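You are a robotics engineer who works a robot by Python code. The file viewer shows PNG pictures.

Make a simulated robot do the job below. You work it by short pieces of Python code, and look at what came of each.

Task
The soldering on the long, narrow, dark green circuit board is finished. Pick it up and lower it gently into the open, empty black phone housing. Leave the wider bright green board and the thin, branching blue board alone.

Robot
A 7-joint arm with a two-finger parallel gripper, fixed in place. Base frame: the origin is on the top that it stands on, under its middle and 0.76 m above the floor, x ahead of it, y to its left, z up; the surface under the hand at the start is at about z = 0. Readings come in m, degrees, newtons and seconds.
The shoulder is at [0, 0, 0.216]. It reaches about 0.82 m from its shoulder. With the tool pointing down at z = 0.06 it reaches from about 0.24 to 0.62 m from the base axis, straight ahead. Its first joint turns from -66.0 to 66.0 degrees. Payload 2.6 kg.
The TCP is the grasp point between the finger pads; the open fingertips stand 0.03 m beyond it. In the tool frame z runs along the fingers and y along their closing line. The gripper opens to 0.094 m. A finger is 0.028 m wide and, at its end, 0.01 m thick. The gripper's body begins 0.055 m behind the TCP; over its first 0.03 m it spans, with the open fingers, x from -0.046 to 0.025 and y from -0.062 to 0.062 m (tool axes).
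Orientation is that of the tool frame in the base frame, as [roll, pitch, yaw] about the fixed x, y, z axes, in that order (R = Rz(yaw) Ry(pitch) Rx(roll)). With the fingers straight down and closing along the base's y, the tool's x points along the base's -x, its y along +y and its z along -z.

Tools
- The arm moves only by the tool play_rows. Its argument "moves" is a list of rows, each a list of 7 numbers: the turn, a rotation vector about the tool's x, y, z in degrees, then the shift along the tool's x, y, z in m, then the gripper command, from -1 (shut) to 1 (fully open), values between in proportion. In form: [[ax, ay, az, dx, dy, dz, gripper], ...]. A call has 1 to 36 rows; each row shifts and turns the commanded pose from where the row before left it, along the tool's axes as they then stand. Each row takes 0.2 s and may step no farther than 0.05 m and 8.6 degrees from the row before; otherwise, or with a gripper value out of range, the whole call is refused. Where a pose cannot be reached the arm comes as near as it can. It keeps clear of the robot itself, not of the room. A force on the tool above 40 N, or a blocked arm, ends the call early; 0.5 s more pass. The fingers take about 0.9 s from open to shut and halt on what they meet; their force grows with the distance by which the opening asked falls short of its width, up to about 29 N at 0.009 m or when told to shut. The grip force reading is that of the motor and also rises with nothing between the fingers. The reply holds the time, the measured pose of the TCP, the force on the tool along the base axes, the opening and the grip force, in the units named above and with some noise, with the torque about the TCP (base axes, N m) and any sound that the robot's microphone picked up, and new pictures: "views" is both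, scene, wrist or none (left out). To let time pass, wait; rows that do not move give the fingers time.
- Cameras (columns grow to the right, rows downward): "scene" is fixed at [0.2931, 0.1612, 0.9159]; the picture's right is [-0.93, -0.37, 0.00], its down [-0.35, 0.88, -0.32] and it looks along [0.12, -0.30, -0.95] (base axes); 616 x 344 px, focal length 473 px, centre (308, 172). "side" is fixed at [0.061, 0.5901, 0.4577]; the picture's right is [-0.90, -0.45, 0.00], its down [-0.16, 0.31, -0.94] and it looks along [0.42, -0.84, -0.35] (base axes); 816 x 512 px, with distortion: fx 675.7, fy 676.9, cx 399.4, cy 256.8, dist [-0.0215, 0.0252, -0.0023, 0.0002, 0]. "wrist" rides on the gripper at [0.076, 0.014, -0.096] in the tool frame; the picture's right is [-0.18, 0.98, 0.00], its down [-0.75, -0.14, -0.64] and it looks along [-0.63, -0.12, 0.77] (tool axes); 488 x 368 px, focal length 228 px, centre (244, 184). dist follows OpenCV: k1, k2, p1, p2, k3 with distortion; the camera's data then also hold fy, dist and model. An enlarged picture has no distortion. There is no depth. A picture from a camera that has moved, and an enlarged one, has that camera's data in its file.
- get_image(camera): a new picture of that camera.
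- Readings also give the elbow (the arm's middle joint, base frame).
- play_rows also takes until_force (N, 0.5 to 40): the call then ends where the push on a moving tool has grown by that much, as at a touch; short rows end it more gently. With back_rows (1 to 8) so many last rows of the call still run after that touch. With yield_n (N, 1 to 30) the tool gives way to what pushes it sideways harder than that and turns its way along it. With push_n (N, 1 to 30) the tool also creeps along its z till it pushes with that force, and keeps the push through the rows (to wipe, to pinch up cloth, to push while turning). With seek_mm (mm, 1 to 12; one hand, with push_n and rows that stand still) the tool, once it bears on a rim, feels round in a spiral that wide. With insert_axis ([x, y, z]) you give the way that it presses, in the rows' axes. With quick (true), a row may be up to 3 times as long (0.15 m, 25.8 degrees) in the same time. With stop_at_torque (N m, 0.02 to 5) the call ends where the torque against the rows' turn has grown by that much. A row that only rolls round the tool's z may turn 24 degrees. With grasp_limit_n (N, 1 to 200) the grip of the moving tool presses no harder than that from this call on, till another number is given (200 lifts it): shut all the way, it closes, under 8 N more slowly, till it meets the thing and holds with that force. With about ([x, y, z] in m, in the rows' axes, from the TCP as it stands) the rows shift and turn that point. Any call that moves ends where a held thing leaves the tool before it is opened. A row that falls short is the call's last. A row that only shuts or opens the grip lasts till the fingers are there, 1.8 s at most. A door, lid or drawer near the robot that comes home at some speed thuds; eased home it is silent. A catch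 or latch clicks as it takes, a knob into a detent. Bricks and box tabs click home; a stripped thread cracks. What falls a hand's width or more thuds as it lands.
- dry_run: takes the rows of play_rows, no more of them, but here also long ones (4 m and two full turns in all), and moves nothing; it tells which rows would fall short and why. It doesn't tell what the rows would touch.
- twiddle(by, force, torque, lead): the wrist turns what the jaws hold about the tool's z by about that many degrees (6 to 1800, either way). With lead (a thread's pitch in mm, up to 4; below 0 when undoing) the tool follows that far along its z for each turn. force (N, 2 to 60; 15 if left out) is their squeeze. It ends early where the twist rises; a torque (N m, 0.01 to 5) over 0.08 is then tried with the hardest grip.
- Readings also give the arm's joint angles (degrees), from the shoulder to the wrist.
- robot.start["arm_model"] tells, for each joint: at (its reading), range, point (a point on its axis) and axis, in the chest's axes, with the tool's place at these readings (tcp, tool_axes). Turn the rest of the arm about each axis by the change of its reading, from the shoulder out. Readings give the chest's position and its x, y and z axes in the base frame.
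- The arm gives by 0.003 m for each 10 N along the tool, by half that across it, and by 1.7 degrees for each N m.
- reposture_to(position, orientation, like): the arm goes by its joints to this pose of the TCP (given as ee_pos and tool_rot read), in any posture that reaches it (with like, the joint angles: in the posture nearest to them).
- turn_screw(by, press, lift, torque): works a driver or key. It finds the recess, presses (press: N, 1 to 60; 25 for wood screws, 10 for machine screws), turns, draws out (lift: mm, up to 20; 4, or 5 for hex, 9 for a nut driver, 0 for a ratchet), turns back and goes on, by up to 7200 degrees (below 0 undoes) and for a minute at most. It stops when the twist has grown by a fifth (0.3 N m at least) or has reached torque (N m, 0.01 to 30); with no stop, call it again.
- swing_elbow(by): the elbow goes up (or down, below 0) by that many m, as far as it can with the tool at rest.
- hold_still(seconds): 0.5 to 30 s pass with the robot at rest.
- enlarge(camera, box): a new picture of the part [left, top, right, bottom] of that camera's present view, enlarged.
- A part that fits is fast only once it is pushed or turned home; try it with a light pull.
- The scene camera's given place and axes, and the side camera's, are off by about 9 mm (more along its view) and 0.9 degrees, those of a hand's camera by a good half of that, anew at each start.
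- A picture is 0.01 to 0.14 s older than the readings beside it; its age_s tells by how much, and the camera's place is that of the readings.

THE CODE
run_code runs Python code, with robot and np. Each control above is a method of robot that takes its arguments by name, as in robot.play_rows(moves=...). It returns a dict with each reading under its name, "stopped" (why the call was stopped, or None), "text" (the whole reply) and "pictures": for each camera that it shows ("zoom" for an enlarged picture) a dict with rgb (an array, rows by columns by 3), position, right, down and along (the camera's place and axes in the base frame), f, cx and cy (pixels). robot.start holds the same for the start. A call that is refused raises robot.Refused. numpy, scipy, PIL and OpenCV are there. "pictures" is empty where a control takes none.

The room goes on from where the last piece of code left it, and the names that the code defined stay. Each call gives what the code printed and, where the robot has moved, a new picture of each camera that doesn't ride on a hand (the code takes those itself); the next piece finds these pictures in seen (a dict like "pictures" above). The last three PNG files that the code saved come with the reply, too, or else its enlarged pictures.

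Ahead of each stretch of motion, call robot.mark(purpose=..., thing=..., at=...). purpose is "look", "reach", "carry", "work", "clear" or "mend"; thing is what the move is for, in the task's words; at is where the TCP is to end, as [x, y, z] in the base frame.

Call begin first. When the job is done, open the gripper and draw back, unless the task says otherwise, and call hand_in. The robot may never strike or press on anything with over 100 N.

Request:
begin()

```text
The code runs in /workdir/runs/start0.
clock: 0.0
ee_pos: [0.358, -0.2324, 0.2433]
tool_rot: [-180.0, 0.1, 180.0]
force: [0.8, 0.4, 0.8]
wrist_torque: [-0.02, -0.03, 0.01]
gripper_width: 0.0941
grip_force: 0.0
joint angles: [30.5, 17.9, -2.9, 88.1, -24.9, 88.1, -59.3]
elbow: [0.1029, -0.0624, 0.5024]
chest position: [-0.0002, 0.0004, 0.2162]
chest axes: [[1.0, -0.0004, 0.0], [0.0004, 1.0, 0.0], [0.0, 0.0, 1.0]]
at 0 s; pictures: scene, side
```

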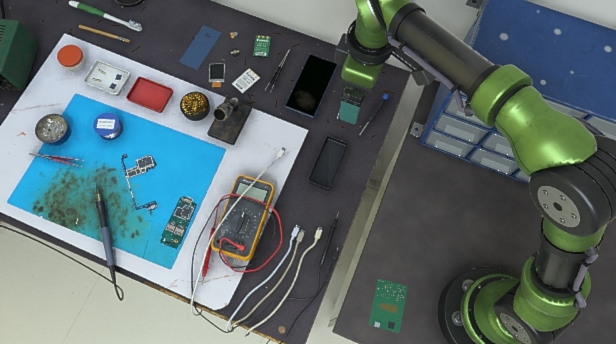

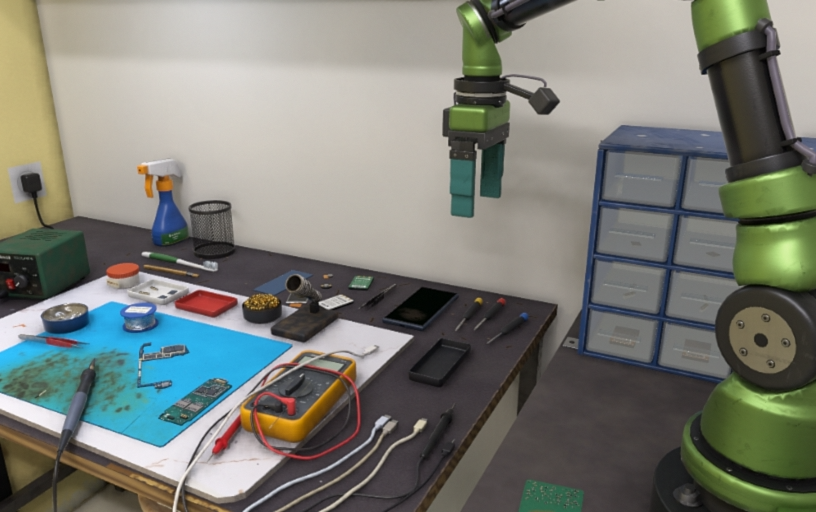

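```python
print(robot.start.keys())
print(robot.start['arm_model'])
from PIL import Image
def sv(p,n):
    Image.fromarray(p['rgb']).save(n)
a=robot.enlarge(camera='scene',box=[140,180,220,260]); print(a.keys(), a['text']); 
p=a['pictures']['zoom']; print({k:v for k,v in p.items() if k!='rgb'},p['rgb'].shape); sv(p,'a.png'); zb_scene=p
b=robot.enlarge(camera='scene',box=[288,125,368,205]); zh_scene=b['pictures']['zoom']; sv(zh_scene,'b.png')
c=robot.get_image(camera='wrist'); print(c['pictures'].keys()); w0=c['pictures']['wrist']; sv(w0,'c.png')
```

```text
dict_keys(['stopped', 'text', 'clock', 'ee_pos', 'tool_rot', 'force', 'wrist_torque', 'gripper_width', 'grip_force', 'joint angles', 'elbow', 'chest position', 'chest axes', 'pictures', 'arm_model'])
{'at': [30.55, 17.85, -2.89, 88.13, -24.9, 88.1, -59.35], 'range': [[-64.0, 64.0], [-84.0, 118.0], [-147.0, 147.0], [2.0, 147.0], [-164.0, 164.0], [-164.0, 164.0], [-172.0, 172.0]], 'point': [[0.0, 0.0, -0.116], [0.0, 0.0, 0.0], [0.0246, -0.0145, 0.0885], [0.1039, -0.0629, 0.2866], [0.19, -0.1195, 0.286], [0.3589, -0.2315, 0.228], [0.3589, -0.2315, 0.163]], 'axis': [[0.0, 0.0, -1.0], [0.5083, 0.8612, 0.0], [0.264, -0.1558, 0.9518], [0.5489, 0.8357, -0.0154], [0.8012, -0.5314, -0.275], [0.7451, 0.4412, -0.5002], [0.0, 0.0, -1.0]], 'slides': [False, False, False, False, False, False, False], 'tcp': [0.3589, -0.2315, 0.028], 'tool_axes': [[-1.0, 0.0004, 0.0], [0.0004, 1.0, 0.0], [0.0, 0.0, -1.0]]}
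dict_keys(['stopped', 'text', '4.30 times; it has an f, cx and cy of its own', 'pictures']) 4.30 times; it has an f, cx and cy of its own
{'position': array([0.2931, 0.1612, 0.9159]), 'right': array([-0.9281, -0.3724,  0.    ]), 'down': array([-0.3523,  0.878 , -0.3239]), 'along': array([ 0.1206, -0.3006, -0.9461]), 'f': 2032.0, 'cx': 858.4, 'cy': -34.4, 'age_s': 0.106} (344, 616, 3)
dict_keys(['wrist'])
at 0 s; pictures: a.png, b.png, c.png
```

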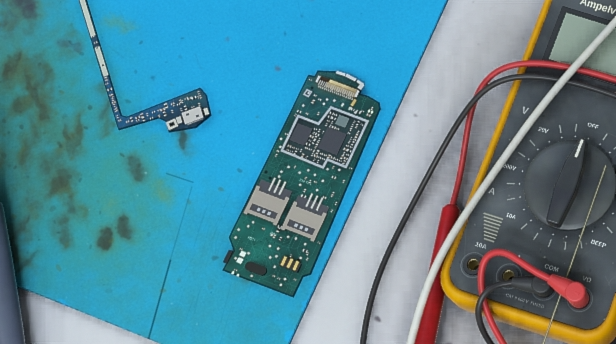

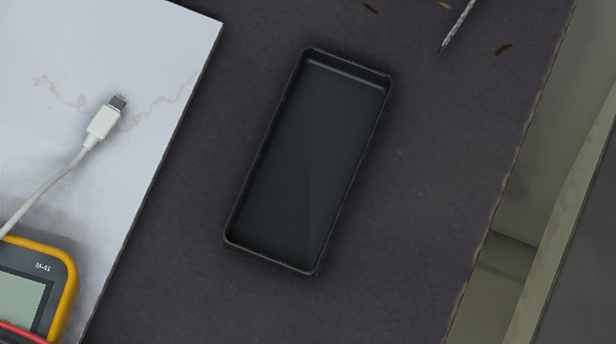

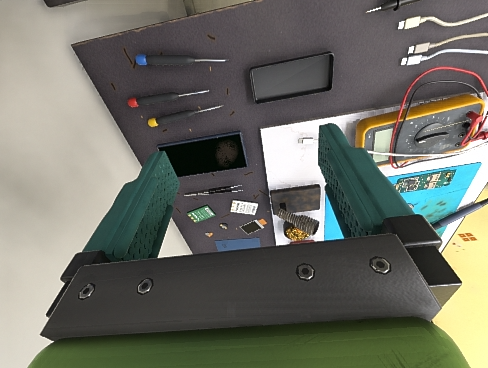

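```python
def zoom(cam,box,name=None):
    r=robot.enlarge(camera=cam,box=box); p=r['pictures']['zoom']
    if name: sv(p,name)
    print(cam,{k:v for k,v in p.items() if k!='rgb'},p['rgb'].shape)
    return p
zb_side=zoom('side',[130,360,266,445],'a.png')
zh_side=zoom('side',[372,320,508,405],'b.png')
zh_w0=zoom('wrist',[240,40,345,115],'c.png')
```

```text
side {'position': array([0.061 , 0.5901, 0.4577]), 'right': array([-0.8954, -0.4452,  0.    ]), 'down': array([-0.1554,  0.3126, -0.9371]), 'along': array([ 0.4172, -0.8391, -0.3491]), 'f': 4010.1, 'cx': 1608.2, 'cy': -613.1, 'age_s': 0.079} (510, 816, 3)
side {'position': array([0.061 , 0.5901, 0.4577]), 'right': array([-0.8954, -0.4452,  0.    ]), 'down': array([-0.1554,  0.3126, -0.9371]), 'along': array([ 0.4172, -0.8391, -0.3491]), 'f': 4041.0, 'cx': 164.5, 'cy': -377.8, 'age_s': 0.079} (510, 816, 3)
wrist {'position': array([ 0.2816, -0.2173,  0.3391]), 'right': array([1.844e-01, 9.829e-01, 7.000e-04]), 'down': array([ 0.7541, -0.1419,  0.6413]), 'along': array([ 0.6304, -0.1177, -0.7673]), 'f': 1058.8, 'cx': 18.6, 'cy': 679.0, 'age_s': 0.04} (368, 488, 3)
at 0 s; pictures: a.png, b.png, c.png
```

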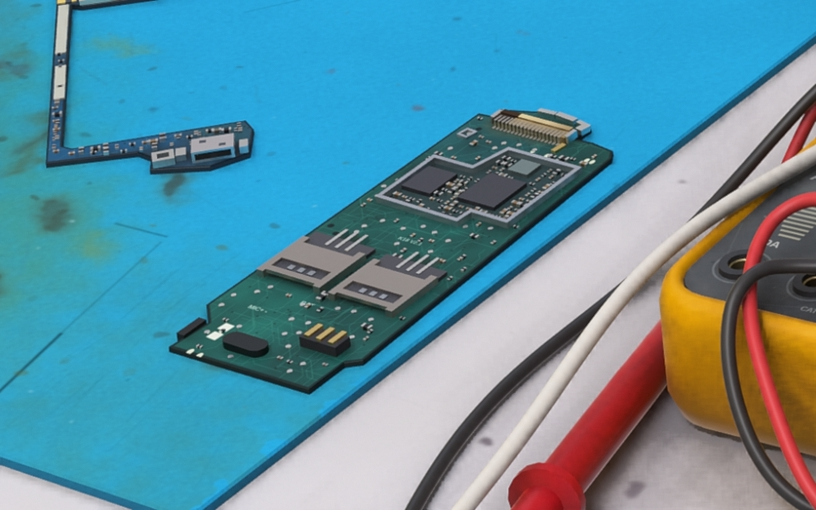

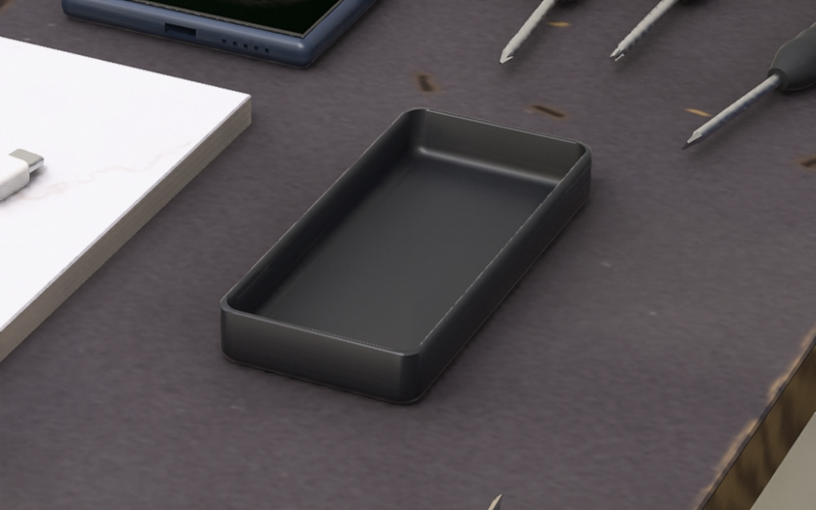

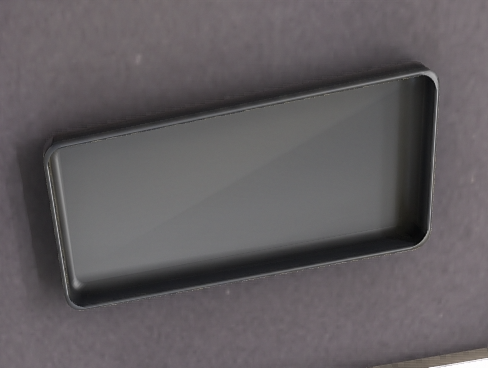

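```python
def ray(p,u,v):
    d=np.array(p['along'])+np.array(p['right'])*(u-p['cx'])/p['f']+np.array(p['down'])*(v-p['cy'])/p.get('fy',p['f'])
    return np.array(p['position'],float), d/np.linalg.norm(d)
def tri(obs):
    A=np.zeros((3,3));b=np.zeros(3);R=[ray(*o) for o in obs]
    for o,d in R:
        M=np.eye(3)-np.outer(d,d);A+=M;b+=M@o
    x=np.linalg.solve(A,b)
    return x,[np.linalg.norm((np.eye(3)-np.outer(d,d))@(x-o)) for o,d in R]
def onz(p,u,v,z):
    o,d=ray(p,u,v); return o+d*(z-o[2])/d[2]
def proj(p,X):
    d=np.array(X)-np.array(p['position']); z=d@np.array(p['along'])
    return np.array([p['cx']+p['f']*(d@np.array(p['right']))/z,p['cy']+p.get('fy',p['f'])*(d@np.array(p['down']))/z])
np.set_printoptions(precision=4,suppress=True)
for n,a,b in [('NL',(222,270),(169,348)),('NR',(294,296),(309,387)),('FR',(380,104),(612,151)),('blueL',(119,128),(47,163))]:
    print(n,tri([(zb_scene,*a),(zb_side,*b)]))
for n,a,b,c in [('+x+y',(222,241),(215,306),(428,246)),('-x+y',(316,277),(417,358),(438,68)),('-x-y',(394,77),(594,144),(43,148)),('+x-y',(306,45),(411,106),(70,310))]:
    print(n,tri([(zh_scene,*a),(zh_side,*b)]),tri([(zh_scene,*a),(zh_side,*b),(zh_w0,*c)]))
print('slab',tri([(zh_scene,223,22),(zh_side,251,95)]),tri([(zh_scene,223,22),(zh_side,251,95),(w0,260,128)]))
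```

```text
NL (array([0.6202, 0.1114, 0.0024]), [np.float64(0.00258723934550795), np.float64(0.002587239345507865)])
NR (array([0.5846, 0.1101, 0.0033]), [np.float64(0.0023455332404647335), np.float64(0.00234553324046488)])
FR (array([0.588 , 0.0156, 0.0039]), [np.float64(0.0023341796537492605), np.float64(0.002334179653749193)])
blueL (array([0.6959, 0.0705, 0.0017]), [np.float64(0.002213394285347648), np.float64(0.0022133942853475985)])
+x+y (array([ 0.3996, -0.1105,  0.0078]), [np.float64(0.0023427773561445634), np.float64(0.002342777356144483)]) (array([ 0.403 , -0.113 ,  0.0065]), [np.float64(0.003198237623302262), np.float64(0.004397951901349514), np.float64(0.005495913220117115)])
-x+y (array([ 0.352 , -0.1108,  0.0071]), [np.float64(0.0027051874580435293), np.float64(0.0027051874580434543)]) (array([ 0.3551, -0.113 ,  0.0055]), [np.float64(0.0028361819514547974), np.float64(0.004759813551764098), np.float64(0.005103109045080395)])
-x-y (array([ 0.3529, -0.2189,  0.0072]), [np.float64(0.0029832560293525903), np.float64(0.002983256029352595)]) (array([ 0.3559, -0.2229,  0.0046]), [np.float64(0.0037675286123751393), np.float64(0.004530976707926242), np.float64(0.004666380511499839)])
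+x-y (array([ 0.3991, -0.2186,  0.0069]), [np.float64(0.002270945135601344), np.float64(0.002270945135601364)]) (array([ 0.4026, -0.2223,  0.0053]), [np.float64(0.003801927677615555), np.float64(0.004197672657487513), np.float64(0.0057729947724961825)])
slab (array([ 0.4418, -0.2177,  0.0006]), [np.float64(0.0026300577190590114), np.float64(0.0026300577190590643)]) (array([ 0.4447, -0.2206, -0.0004]), [np.float64(0.0033917025738883946), np.float64(0.004123742171980746), np.float64(0.0048033154374900345)])
at 0 s; pictures: none, as the robot has not moved
```

```python
import cv2, time
def mosaic(cam,W,H,f0,cx0,cy0,S,region=None,n=None):
    # returns an undistorted picture with focal f0*S
    if region is None: region=[0,0,W,H]
    l,t,r,b=region
    out=np.zeros((int((b-t)*S),int((r-l)*S),3),np.uint8)
    F=f0*S;CX=(cx0-l)*S;CY=(cy0-t)*S
    w=W/S;h=H/S
    nx=max(1,int(np.ceil((r-l-w)/(w*0.9)))+1);ny=max(1,int(np.ceil((b-t-h)/(h*0.9)))+1)
    ps=[]
    for x in np.linspace(l,max(l,r-w),nx):
        for y in np.linspace(t,max(t,b-h),ny):
            p=robot.enlarge(camera=cam,box=[int(round(x)),int(round(y)),min(W,int(round(x+w))),min(H,int(round(y+h)))])['pictures']['zoom']
            s=F/p['f']
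            M=np.array([[s,0,CX-0.5-s*(p['cx']-0.5)],[0,s,CY-0.5-s*(p['cy']-0.5)]])
            im=cv2.warpAffine(p['rgb'],M,out.shape[1::-1],flags=cv2.INTER_CUBIC)
            m=cv2.warpAffine(np.full(p['rgb'].shape[:2],255,np.uint8),M,out.shape[1::-1])
            m=cv2.erode(m,np.ones((5,5),np.uint8))==255
            out[m]=im[m]; ps.append(p)
    q={k:np.mean([p[k] for p in ps],0) for k in ['position','right','down','along']}
    q.update(rgb=out,f=F,cx=CX,cy=CY)
    return q
t=time.time()
Mw0=mosaic('wrist',488,368,228,244,184,4); print(time.time()-t)
Ms0=mosaic('scene',616,344,473,308,172,5); print(time.time()-t)
Md0=mosaic('side',816,512,676,399.4,256.8,4); print(time.time()-t)
sv(Mw0,'a.png');sv(Ms0,'b.png');sv(Md0,'c.png')
print({k:v for k,v in Mw0.items() if k!='rgb'})
```

```text
21.120989322662354
49.3149037361145
80.87429618835449
{'position': array([ 0.2816, -0.2173,  0.3391]), 'right': array([0.1844, 0.9829, 0.0007]), 'down': array([ 0.7541, -0.1419,  0.6413]), 'along': array([ 0.6304, -0.1177, -0.7673]), 'f': 912, 'cx': 976, 'cy': 736}
at 0 s; pictures: a.png
```

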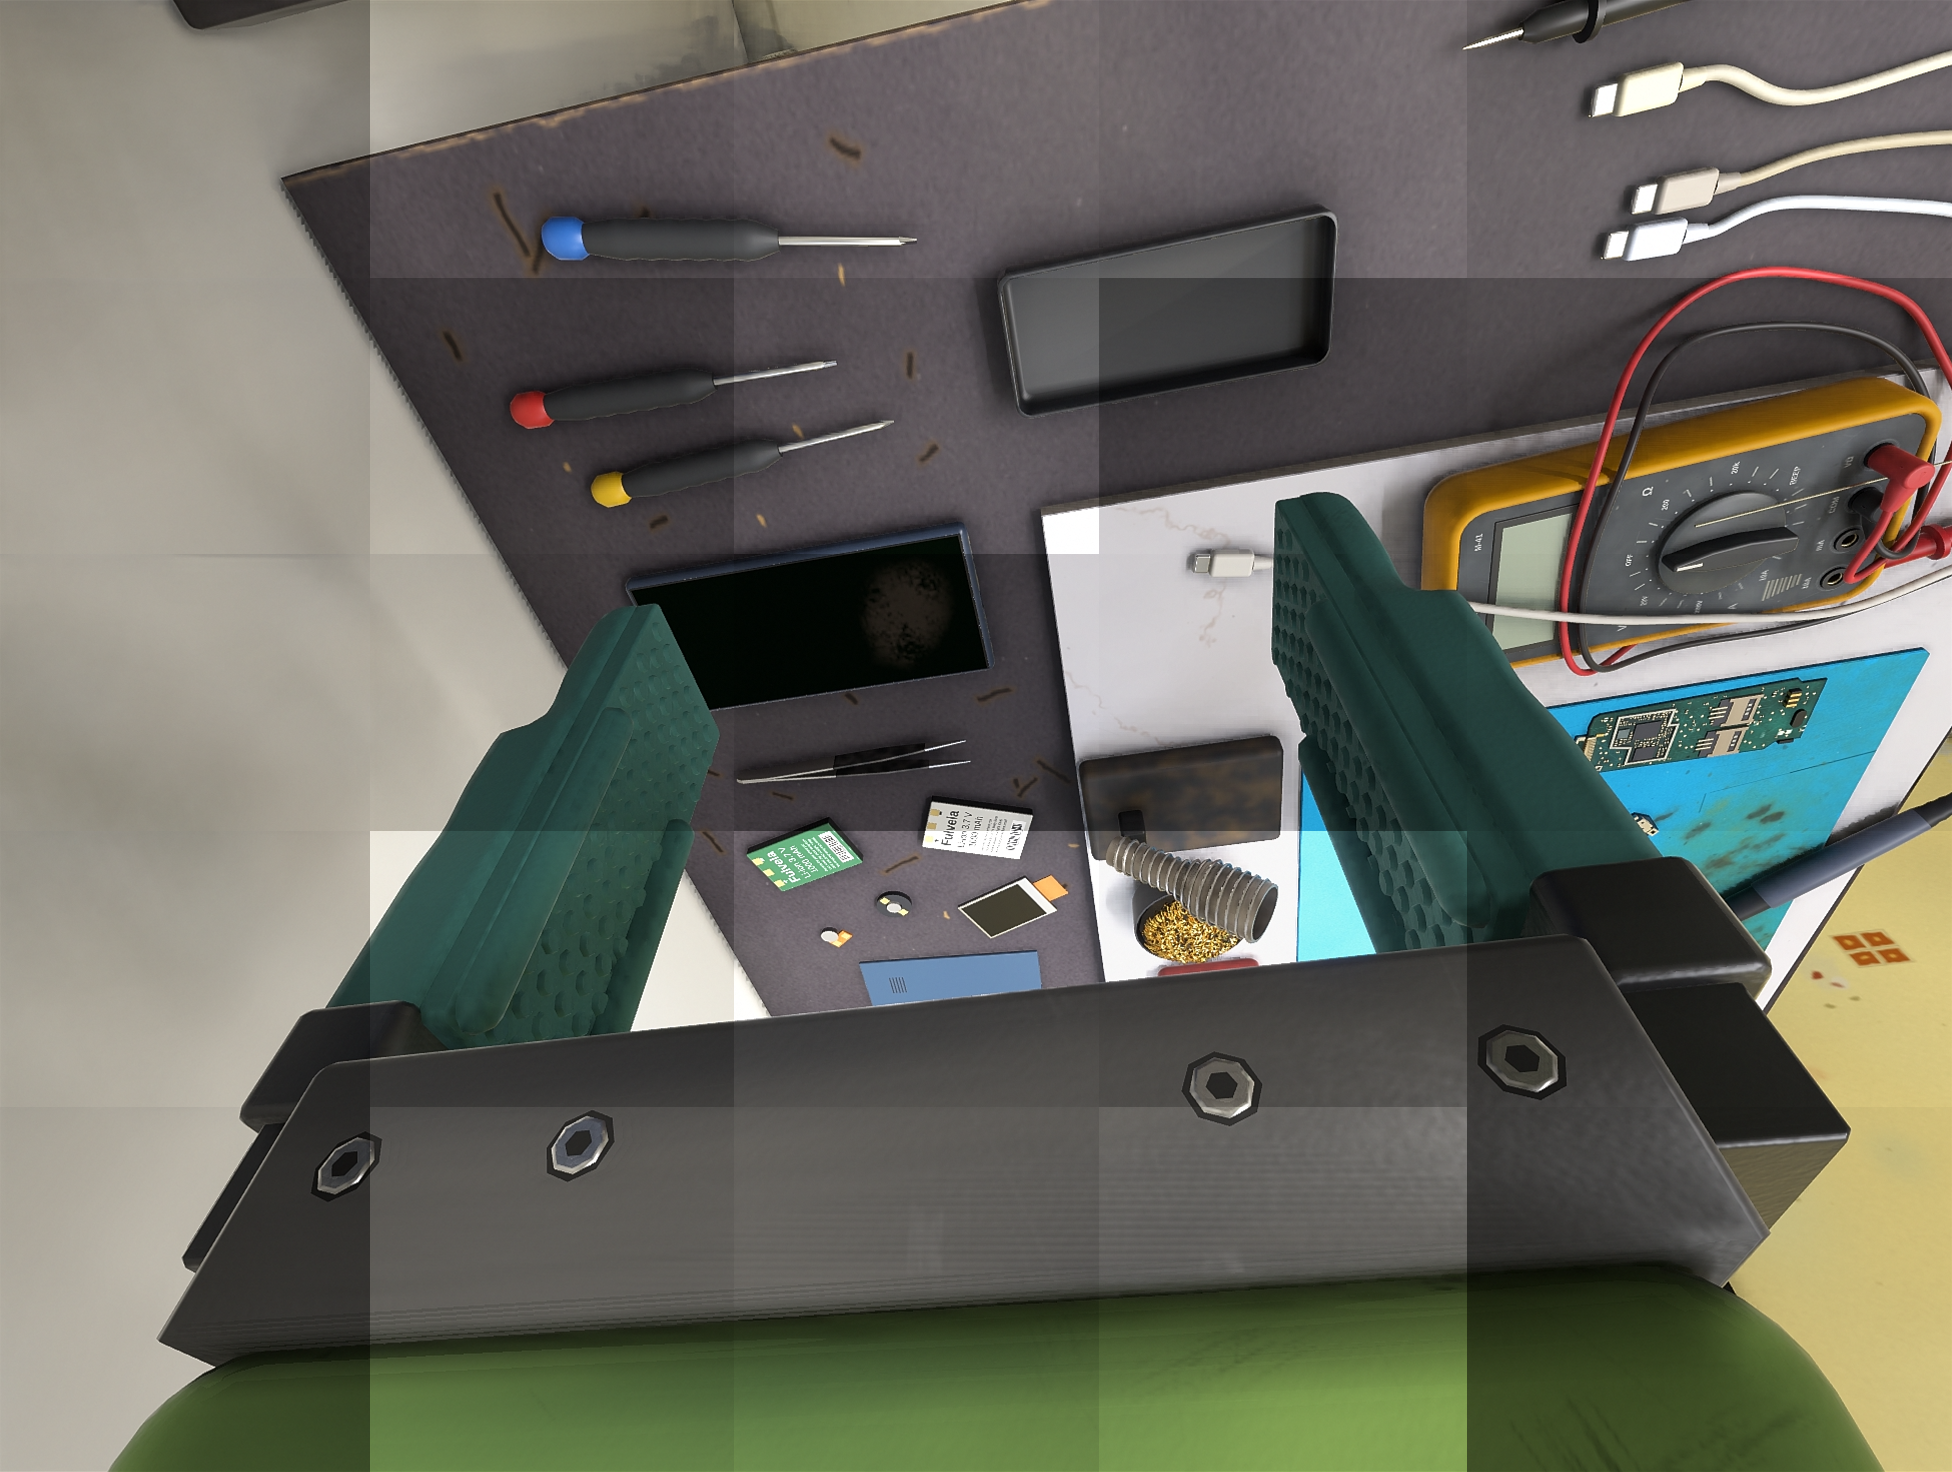

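```python
def crop(p,l,t,r,b,s=1,name=None,gam=1):
    q=dict(p); im=p['rgb'][t:b,l:r]
    if s!=1: im=cv2.resize(im,None,fx=s,fy=s,interpolation=cv2.INTER_CUBIC if s>1 else cv2.INTER_AREA)
    if gam!=1: im=(255*(im/255.)**gam).astype(np.uint8)
    q.update(rgb=im,f=p['f']*s,cx=(p['cx']-l)*s,cy=(p['cy']-t)*s)
    if name: sv(q,name)
    return q
Cs=crop(Ms0,500,100,2100,1500,1,'a.png')
Cd=crop(Md0,500,1000,2300,1950,1,'b.png')
zf0=zoom('side',[410,140,546,225],'c.png')
```

```text
side {'position': array([0.061 , 0.5901, 0.4577]), 'right': array([-0.8954, -0.4452,  0.    ]), 'down': array([-0.1554,  0.3126, -0.9371]), 'along': array([ 0.4172, -0.8391, -0.3491]), 'f': 4051.3, 'cx': -63.7, 'cy': 699.2, 'age_s': 0.079} (510, 816, 3)
at 0 s; pictures: a.png, b.png, c.png
```

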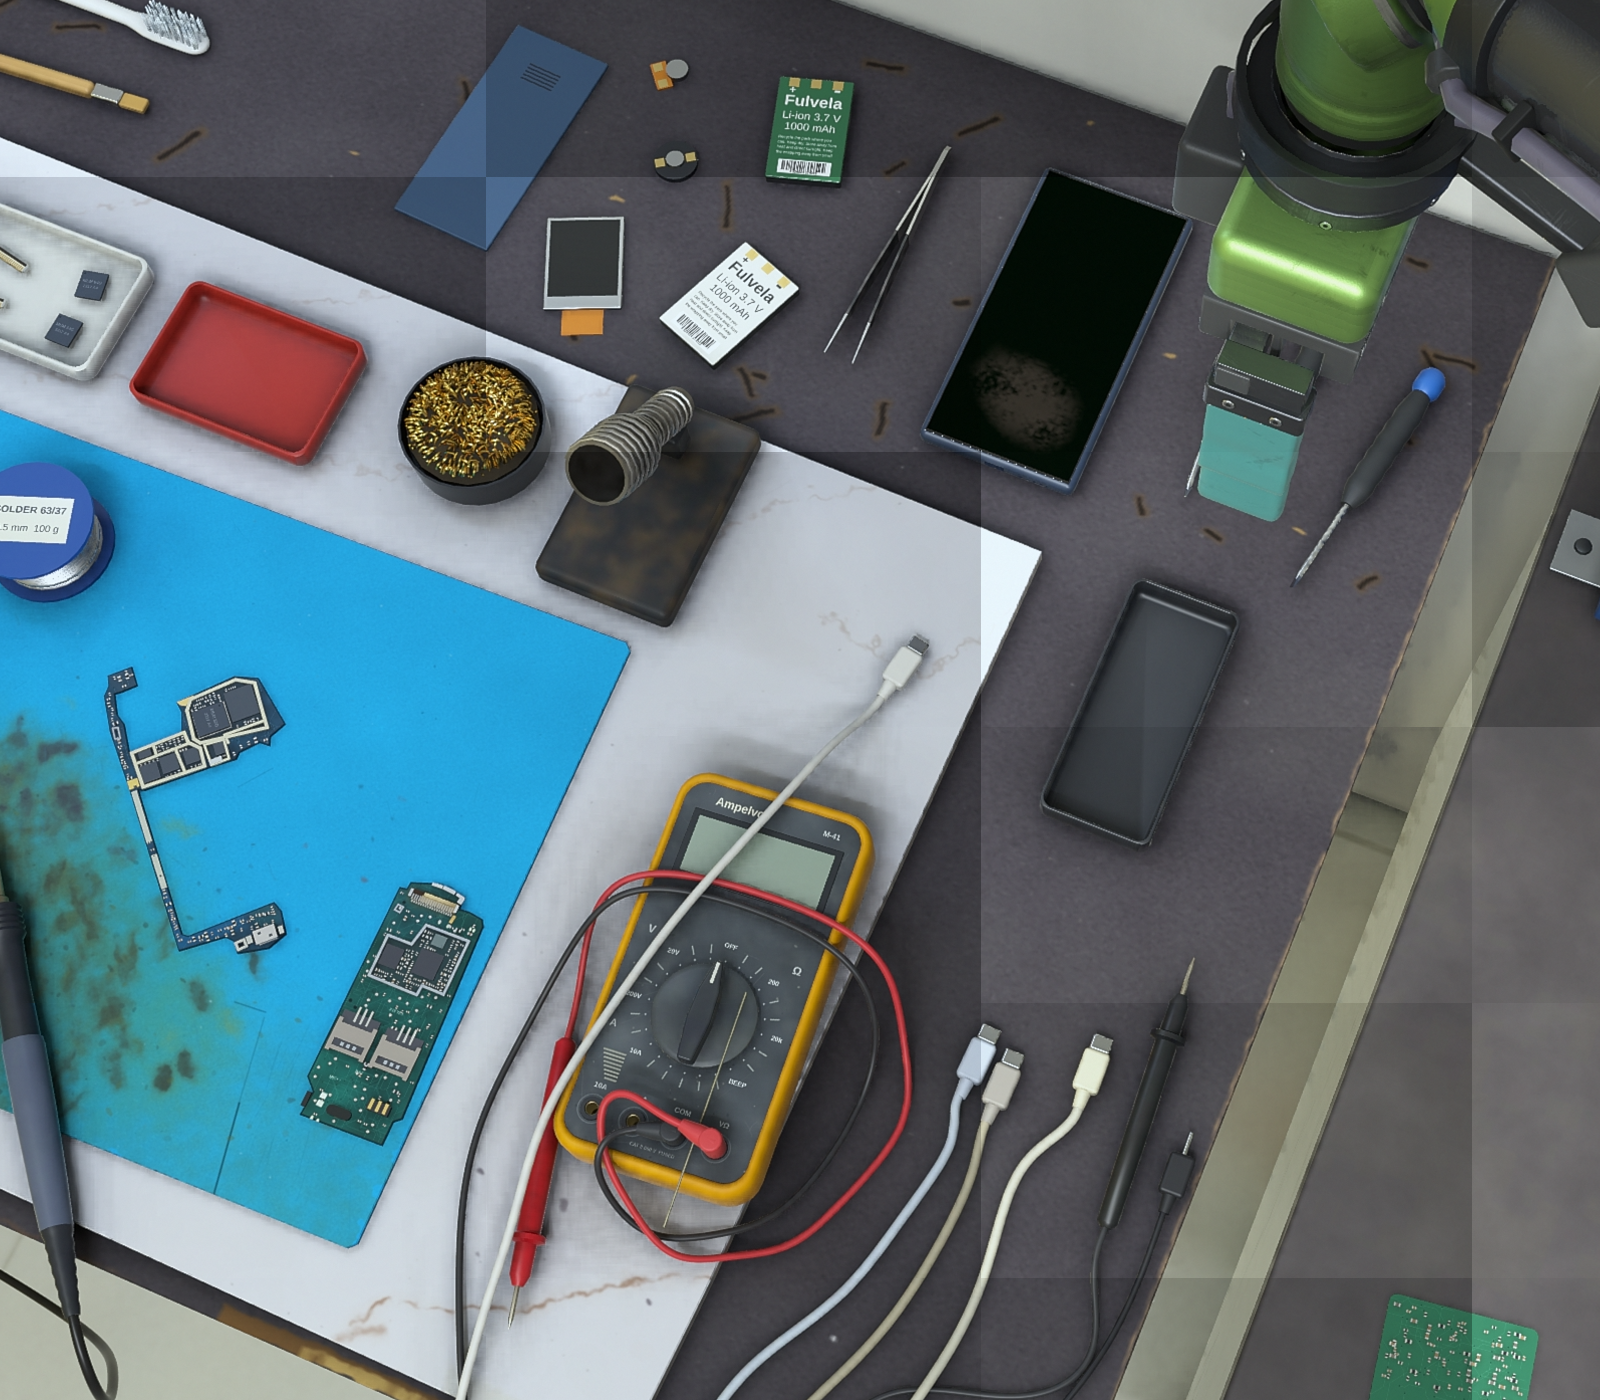

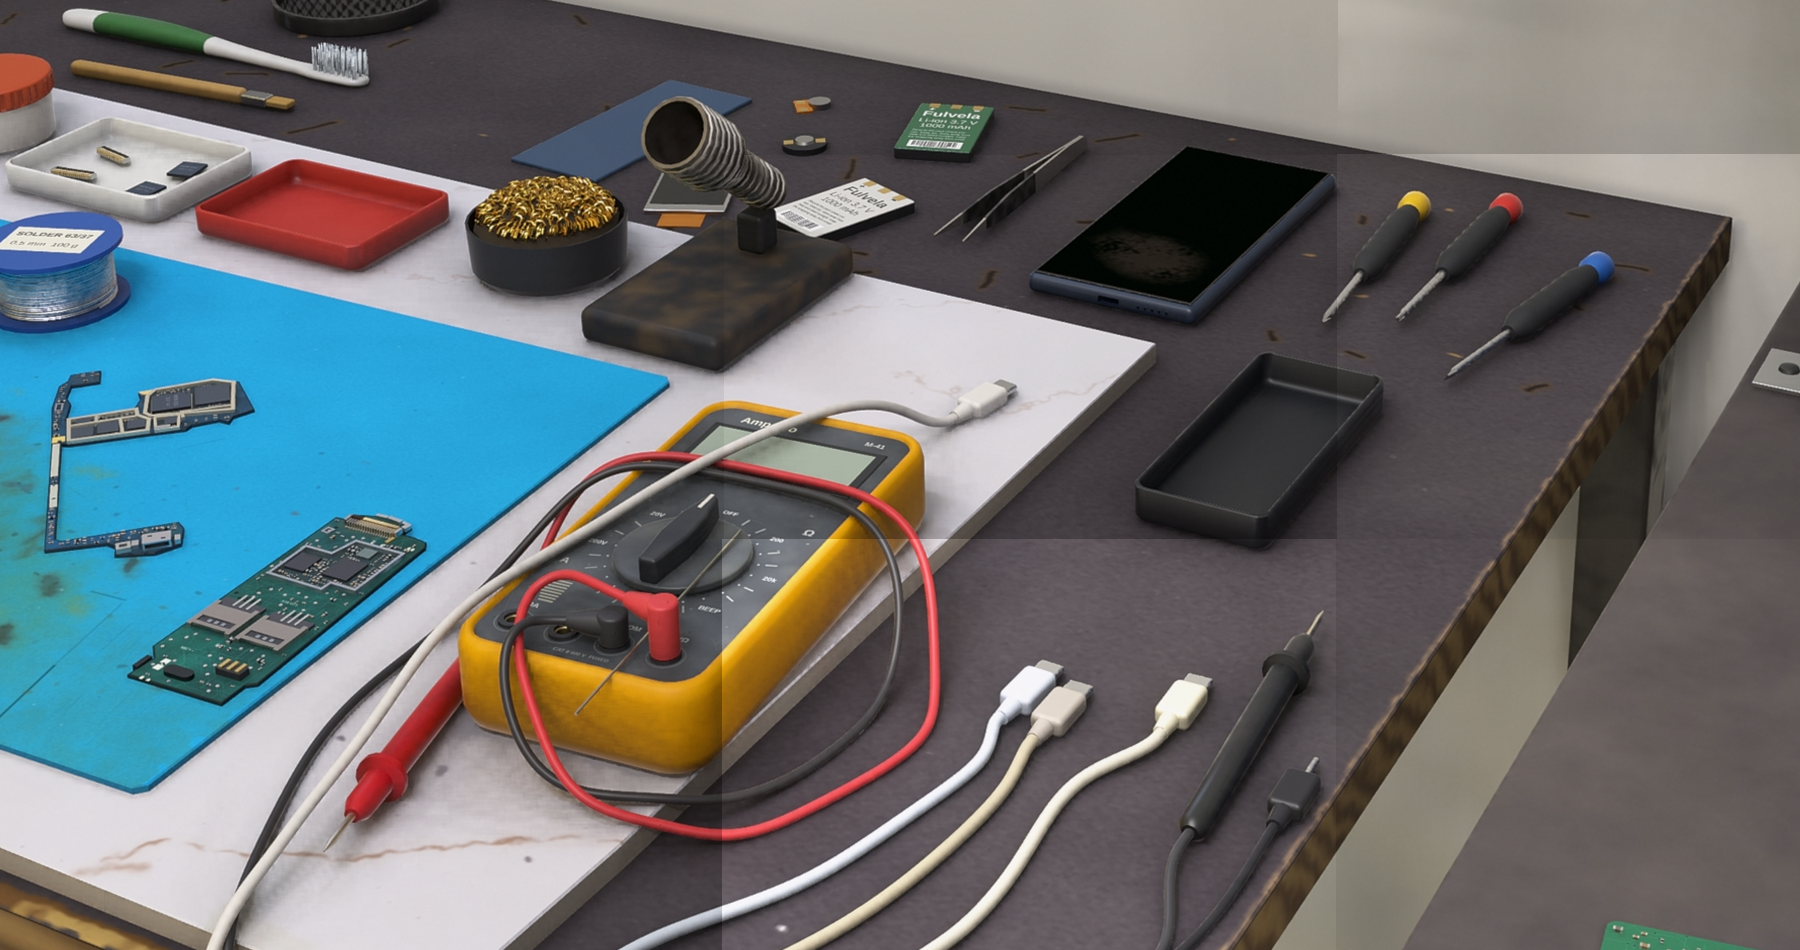

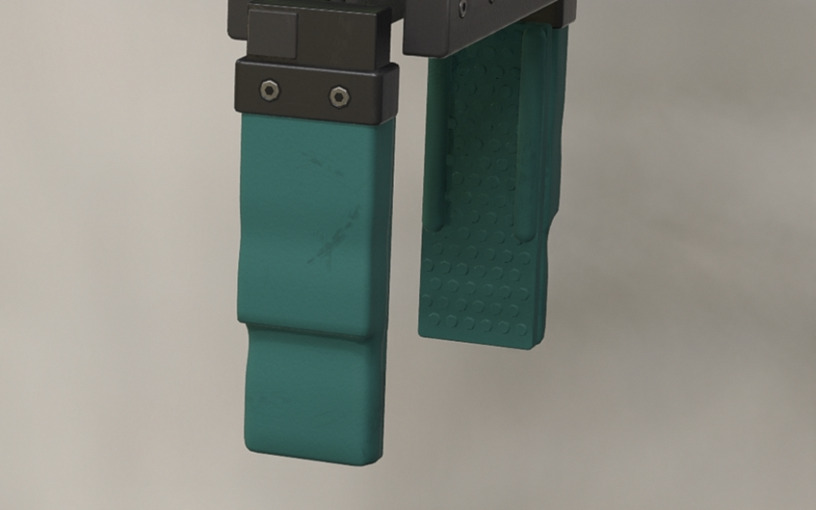

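```python
from scipy.spatial.transform import Rotation as Rot
from scipy.optimize import least_squares
def Rtool(r): return Rot.from_euler('xyz',r,degrees=True).as_matrix()
def camR(p): return np.array([p['right'],p['down'],p['along']]).T
# nominal hand-eye from the start
am=robot.start['arm_model']
def fk(q):
    T=np.eye(4)
    for i in range(7):
        a=np.array(am['axis'][i]);a=a/np.linalg.norm(a);pt=np.array(am['point'][i])
        R=Rot.from_rotvec(a*np.radians(q[i]-am['at'][i])).as_matrix()
        M=np.eye(4);M[:3,:3]=R;M[:3,3]=pt-R@pt;T=T@M
    return T[:3,:3]@np.array(am['tcp'])+T[:3,3]+[0,0,0.216],T[:3,:3]@np.array(am['tool_axes']).T
print(robot.start['ee_pos'],robot.start['tool_rot'],fk(robot.start['joint angles']))
P0=np.array(robot.start['ee_pos']);R0=Rtool(robot.start['tool_rot'])
he_t=R0.T@(Mw0['position']-P0);he_R=R0.T@camR(Mw0);print(he_t,he_R)
Mw0['cam']='wrist';Cs['cam']='scene';Cd['cam']='side';zf0['cam']='side'
for p in (zb_scene,zh_scene,Ms0):p['cam']='scene'
for p in (zb_side,zh_side,Md0):p['cam']='side'
zh_w0['cam']='wrist';Mw0['pose']=0;zh_w0['pose']=0
OBS={}
def add(n,*o): OBS.setdefault(n,[]).extend(o)
L=[('slab',(1041,551),(1155,343),(1042,515)),('tabc',(1555,256),(1731,216),(281,179)),('bsd',(1293,586),(1445,379),(917,240)),
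('bprobe',(1194,958),(1323,611),(1464,48)),('tw1',(825,351),(935,234),(970,761)),('tw2',(853,362),(963,241),(965,741)),
('burn1',(1367,582),(1535,387),(845,149)),('or1',(1299,531),(1455,354),(842,274)),('burn2',(1213,534),(1356,354),(910,364)),
('burn3',(1141,506),(1272,336),(928,453)),('or2',(1170,355),(1317,247),(761,520)),('matN',(357,1245),(150,789),(1923,648)),
('matF',(630,649),(669,382),None),('rprobe',(510,1326),(326,851),None),('spk',(675,158),(805,139),(894,908)),('vib',(677,68),(820,101),(829,937)),
('NL',(301,1115),(128,677),(1804,739)),('NR',(383,1144),(221,702),(1826,680)),('blueL',(180,949),(44,550),None),('wdot',(833,1338),(781,928),None),('dial',(717,963),(712,495),(1677,568))]
for n,a,b,c in L:
    add(n,(Cs,*a),(Cd,*b))
    if c: add(n,(Mw0,*c))
POSES=[(P0,R0)]
# tool-fixed points: (picture, pose index, tool point, u, v, sigma m)
TOOL=[(Mw0,0,(0.0135,-0.047,0.0295),657,604,.0007),(Mw0,0,(-0.0135,-0.047,0.0295),719,733,.0007),(Mw0,0,(0.0135,0.047,0.0295),1277,499,.0007),(Mw0,0,(-0.0135,0.047,0.0295),1273,655,.0007),
(zf0,0,(-0.014,-0.047,0.03),418,336,.0007),(zf0,0,(0.014,-0.047,0.03),533,350,.0007),(zf0,0,(-0.014,0.057,0.03),243,451,.001),(zf0,0,(0.014,0.057,0.03),372,467,.001)]
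def corr(p,x):
    q=dict(p)
    if p['cam']=='wrist':
        P,R=pose(p['pose'],x);c=x[12:18]
        pos=P+R@(he_t+c[:3]);C=R@Rot.from_rotvec(c[3:]).as_matrix()@he_R
    else:
        c=x[0:6] if p['cam']=='scene' else x[6:12]
        pos=np.array(p['position'])+c[:3];C=Rot.from_rotvec(c[3:]).as_matrix()@camR(p)
    q.update(position=pos,right=C[:,0],down=C[:,1],along=C[:,2]);return q
def pose(i,x):
    c=x[18+6*i:24+6*i];P,R=POSES[i]
    if len(c)<6: return P,R
    return P+c[:3],Rot.from_rotvec(c[3:]).as_matrix()@R
FLAT=[['burn1','or1','burn2','burn3','or2','wdot'],['matN','matF'],['NL','NR']]
def BA(verbose=True):
    global X,PT
    names=[n for n in OBS if len(OBS[n])>1];nc=18+6*len(POSES)
    x0=np.r_[np.zeros(nc),np.concatenate([tri(OBS[n])[0] for n in names])]
    sig=np.r_[[.006]*3,[.01]*3,[.006]*3,[.01]*3,[.0035]*3,[.006]*3,([.0005]*3+[.0015]*3)*len(POSES)]
    def res(x,rep=False):
        r=[x[:nc]/sig];pt=dict(zip(names,x[nc:].reshape(-1,3)));cache={}
        def C(p):
            if id(p) not in cache: cache[id(p)]=corr(p,x[:nc])
            return cache[id(p)]
        for n in names:
            for p,u,v in OBS[n]:
                e=proj(C(p),pt[n])-[u,v];r.append(e/1.5)
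                if rep and np.abs(e).max()>3: print(n,p['cam'],p.get('pose'),e)
        for p,i,tp,u,v,s in TOOL:
            P,R=pose(i,x[:nc]);W=P+R@tp;c=C(p);e=(proj(c,W)-[u,v])*((W-c['position'])@c['along'])/c['f'];r.append(e/s)
            if rep: print('tool',p['cam'],i,tp,e*1000)
        for g in FLAT:
            z=np.array([pt[n][2] for n in g if n in pt]);r.append((z-z.mean())/.0003)
        return np.concatenate(r)
    s=least_squares(res,x0,loss='soft_l1',x_scale=0.001)
    X=s.x[:nc];PT=dict(zip(names,s.x[nc:].reshape(-1,3)))
    sd=np.sqrt(np.diag(np.linalg.inv(s.jac.T@s.jac)))
    if verbose:
        res(s.x,True);print('cost',s.cost);print(X.reshape(-1,6));print(sd[:nc].reshape(-1,6)[:3])
        for n,d in zip(names,sd[nc:].reshape(-1,3)):print(n,PT[n],d)
BA()
def T(*obs): return tri([(corr(p,X),u,v) for p,u,v in obs])
for n,a,b,c in [('+x+y',(222,241),(215,306),(428,246)),('-x+y',(316,277),(417,358),(438,68)),('-x-y',(394,77),(594,144),(43,148)),('+x-y',(306,45),(411,106),(70,310))]:
    print(n,T((zh_scene,*a),(zh_side,*b),(zh_w0,*c)))
```

```text
[0.358, -0.2324, 0.2433] [-180.0, 0.1, 180.0] (array([ 0.3592, -0.2313,  0.2438]), array([[-1.    ,  0.0006, -0.0003],
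       [ 0.0006,  1.    ,  0.0001],
       [ 0.0003,  0.0001, -1.    ]]))
[ 0.0762  0.0151 -0.0959] [[-0.1844 -0.7552 -0.6291]
 [ 0.9829 -0.1419 -0.1177]
 [-0.0004 -0.64    0.7684]]
or2 side None [-6.3896  6.4693]
tool wrist 0 (0.0135, -0.047, 0.0295) [ 0.2451 -0.2451]
tool wrist 0 (-0.0135, -0.047, 0.0295) [0.3548 0.0743]
tool wrist 0 (0.0135, 0.047, 0.0295) [-0.3363  0.0419]
tool wrist 0 (-0.0135, 0.047, 0.0295) [-0.2945 -0.4453]
tool side 0 (-0.014, -0.047, 0.03) [-0.1158 -0.4164]
tool side 0 (0.014, -0.047, 0.03) [ 0.0304 -0.3234]
tool side 0 (-0.014, 0.057, 0.03) [ 0.3419 -0.0518]
tool side 0 (0.014, 0.057, 0.03) [-0.4448  0.2627]
cost 19.12748739457102
[[ 0.0023 -0.0055  0.0051 -0.0023  0.0052  0.0088]
 [ 0.0027 -0.0075  0.0016 -0.0014 -0.0031  0.0035]
 [ 0.0018  0.0009  0.003   0.0044  0.0001  0.0007]
 [-0.      0.0001 -0.     -0.     -0.     -0.0001]]
[[0.0041 0.0041 0.0047 0.0041 0.0049 0.0038]
 [0.0036 0.0051 0.0028 0.002  0.0042 0.0037]
 [0.0007 0.0007 0.0009 0.0029 0.0041 0.0037]]
slab [ 0.4447 -0.2222  0.0066] [0.0014 0.0011 0.0018]
tabc [ 0.2882 -0.4455 -0.0012] [0.0014 0.002  0.002 ]
bsd [ 0.3418 -0.2489  0.0035] [0.0011 0.001  0.0018]
bprobe [ 0.3218 -0.0825  0.0072] [0.0013 0.0012 0.0017]
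tw1 [ 0.5682 -0.2751  0.0037] [0.0019 0.0015 0.0021]
tw2 [ 0.5551 -0.2749  0.0034] [0.0019 0.0014 0.0021]
burn1 [ 0.3135 -0.2654 -0.0008] [0.0011 0.0011 0.0017]
or1 [ 0.348  -0.2764 -0.0008] [0.0011 0.0011 0.0017]
burn2 [ 0.3811 -0.2607 -0.0008] [0.0012 0.001  0.0017]
burn3 [ 0.4146 -0.2613 -0.0009] [0.0013 0.0011 0.0017]
or2 [ 0.4292 -0.3339 -0.0007] [0.0014 0.0014 0.0018]
matN [0.5754 0.1436 0.0078] [0.0025 0.0025 0.0021]
matF [ 0.5853 -0.1156  0.0079] [0.0021 0.0016 0.0021]
rprobe [0.5069 0.1493 0.0145] [0.0023 0.0024 0.002 ]
spk [ 0.6706 -0.3389  0.0024] [0.0026 0.002  0.0025]
vib [ 0.6908 -0.3832  0.0009] [0.0027 0.0023 0.0026]
NL [0.6177 0.109  0.0106] [0.0027 0.0024 0.0021]
NR [0.5839 0.1066 0.0106] [0.0025 0.0023 0.0021]
blueL [0.6939 0.0684 0.0101] [0.0031 0.0023 0.0025]
wdot [ 0.3951  0.1064 -0.0008] [0.0019 0.0021 0.0017]
dial [ 0.4868 -0.0012  0.0469] [0.0017 0.0016 0.0017]
+x+y (array([ 0.4027, -0.1167,  0.0124]), [np.float64(0.0010714191749708521), np.float64(0.00045899811878815695), np.float64(0.0007391717710107137)])
-x+y (array([ 0.3553, -0.117 ,  0.012 ]), [np.float64(0.0008290238007785335), np.float64(5.212310328345611e-05), np.float64(0.0008562477016511978)])
-x-y (array([ 0.3563, -0.225 ,  0.0123]), [np.float64(0.0003219149627124901), np.float64(3.418984790125145e-05), np.float64(0.0003214652224718594)])
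+x-y (array([ 0.4026, -0.2244,  0.0121]), [np.float64(0.000536184319084336), np.float64(0.0003917252649194776), np.float64(0.00022094217284736314)])
at 0 s; pictures: none, as the robot has not moved
```

```python
OBS['or2']=[o for o in OBS['or2'] if o[0]['cam']!='side']; BA(False)
def ortho(p,xr,yr,z,res=0.0001,grid=0.01,gam=1,cor=True):
    c=corr(p,X) if cor else p
    # picture: columns = -x, rows = +y
    xs=xr[1]-(np.arange(int(round((xr[1]-xr[0])/res)))+.5)*res;ys=yr[0]+(np.arange(int(round((yr[1]-yr[0])/res)))+.5)*res
    G=np.stack(list(np.meshgrid(xs,ys))+[np.full((len(ys),len(xs)),z)],-1)-c['position']
    d=G@c['along'];u=c['cx']+c['f']*(G@c['right'])/d-.5;v=c['cy']+c['f']*(G@c['down'])/d-.5
    im=cv2.remap(p['rgb'],u.astype('f4'),v.astype('f4'),cv2.INTER_CUBIC)
    if gam!=1: im=(255*(im/255.)**gam).astype(np.uint8)
    if grid:
        for x in np.arange(np.ceil(xr[0]/grid)*grid,xr[1],grid):
            i=int((xr[1]-x)/res);cv2.line(im,(i,0),(i,12),(255,255,0),1);cv2.putText(im,'%.0f'%(x*1000),(i-12,25),0,.4,(255,255,0))
        for y in np.arange(np.ceil(yr[0]/grid)*grid,yr[1],grid):
            i=int((y-yr[0])/res);cv2.line(im,(0,i),(12,i),(255,255,0),1);cv2.putText(im,'%.0f'%(y*1000),(14,i+4),0,.4,(255,255,0))
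    return im
def svi(im,n): Image.fromarray(im).save(n)
svi(np.hstack([ortho(Ms0,(.57,.64),(-.005,.12),.0106),ortho(zb_side,(.57,.64),(-.005,.12),.0106)]),'a.png')
svi(np.hstack([ortho(p,(.35,.41),(-.235,-.11),.0122,gam=.6) for p in (Ms0,zh_side,zh_w0)]),'b.png')
```

```text
at 0 s; pictures: a.png, b.png
```

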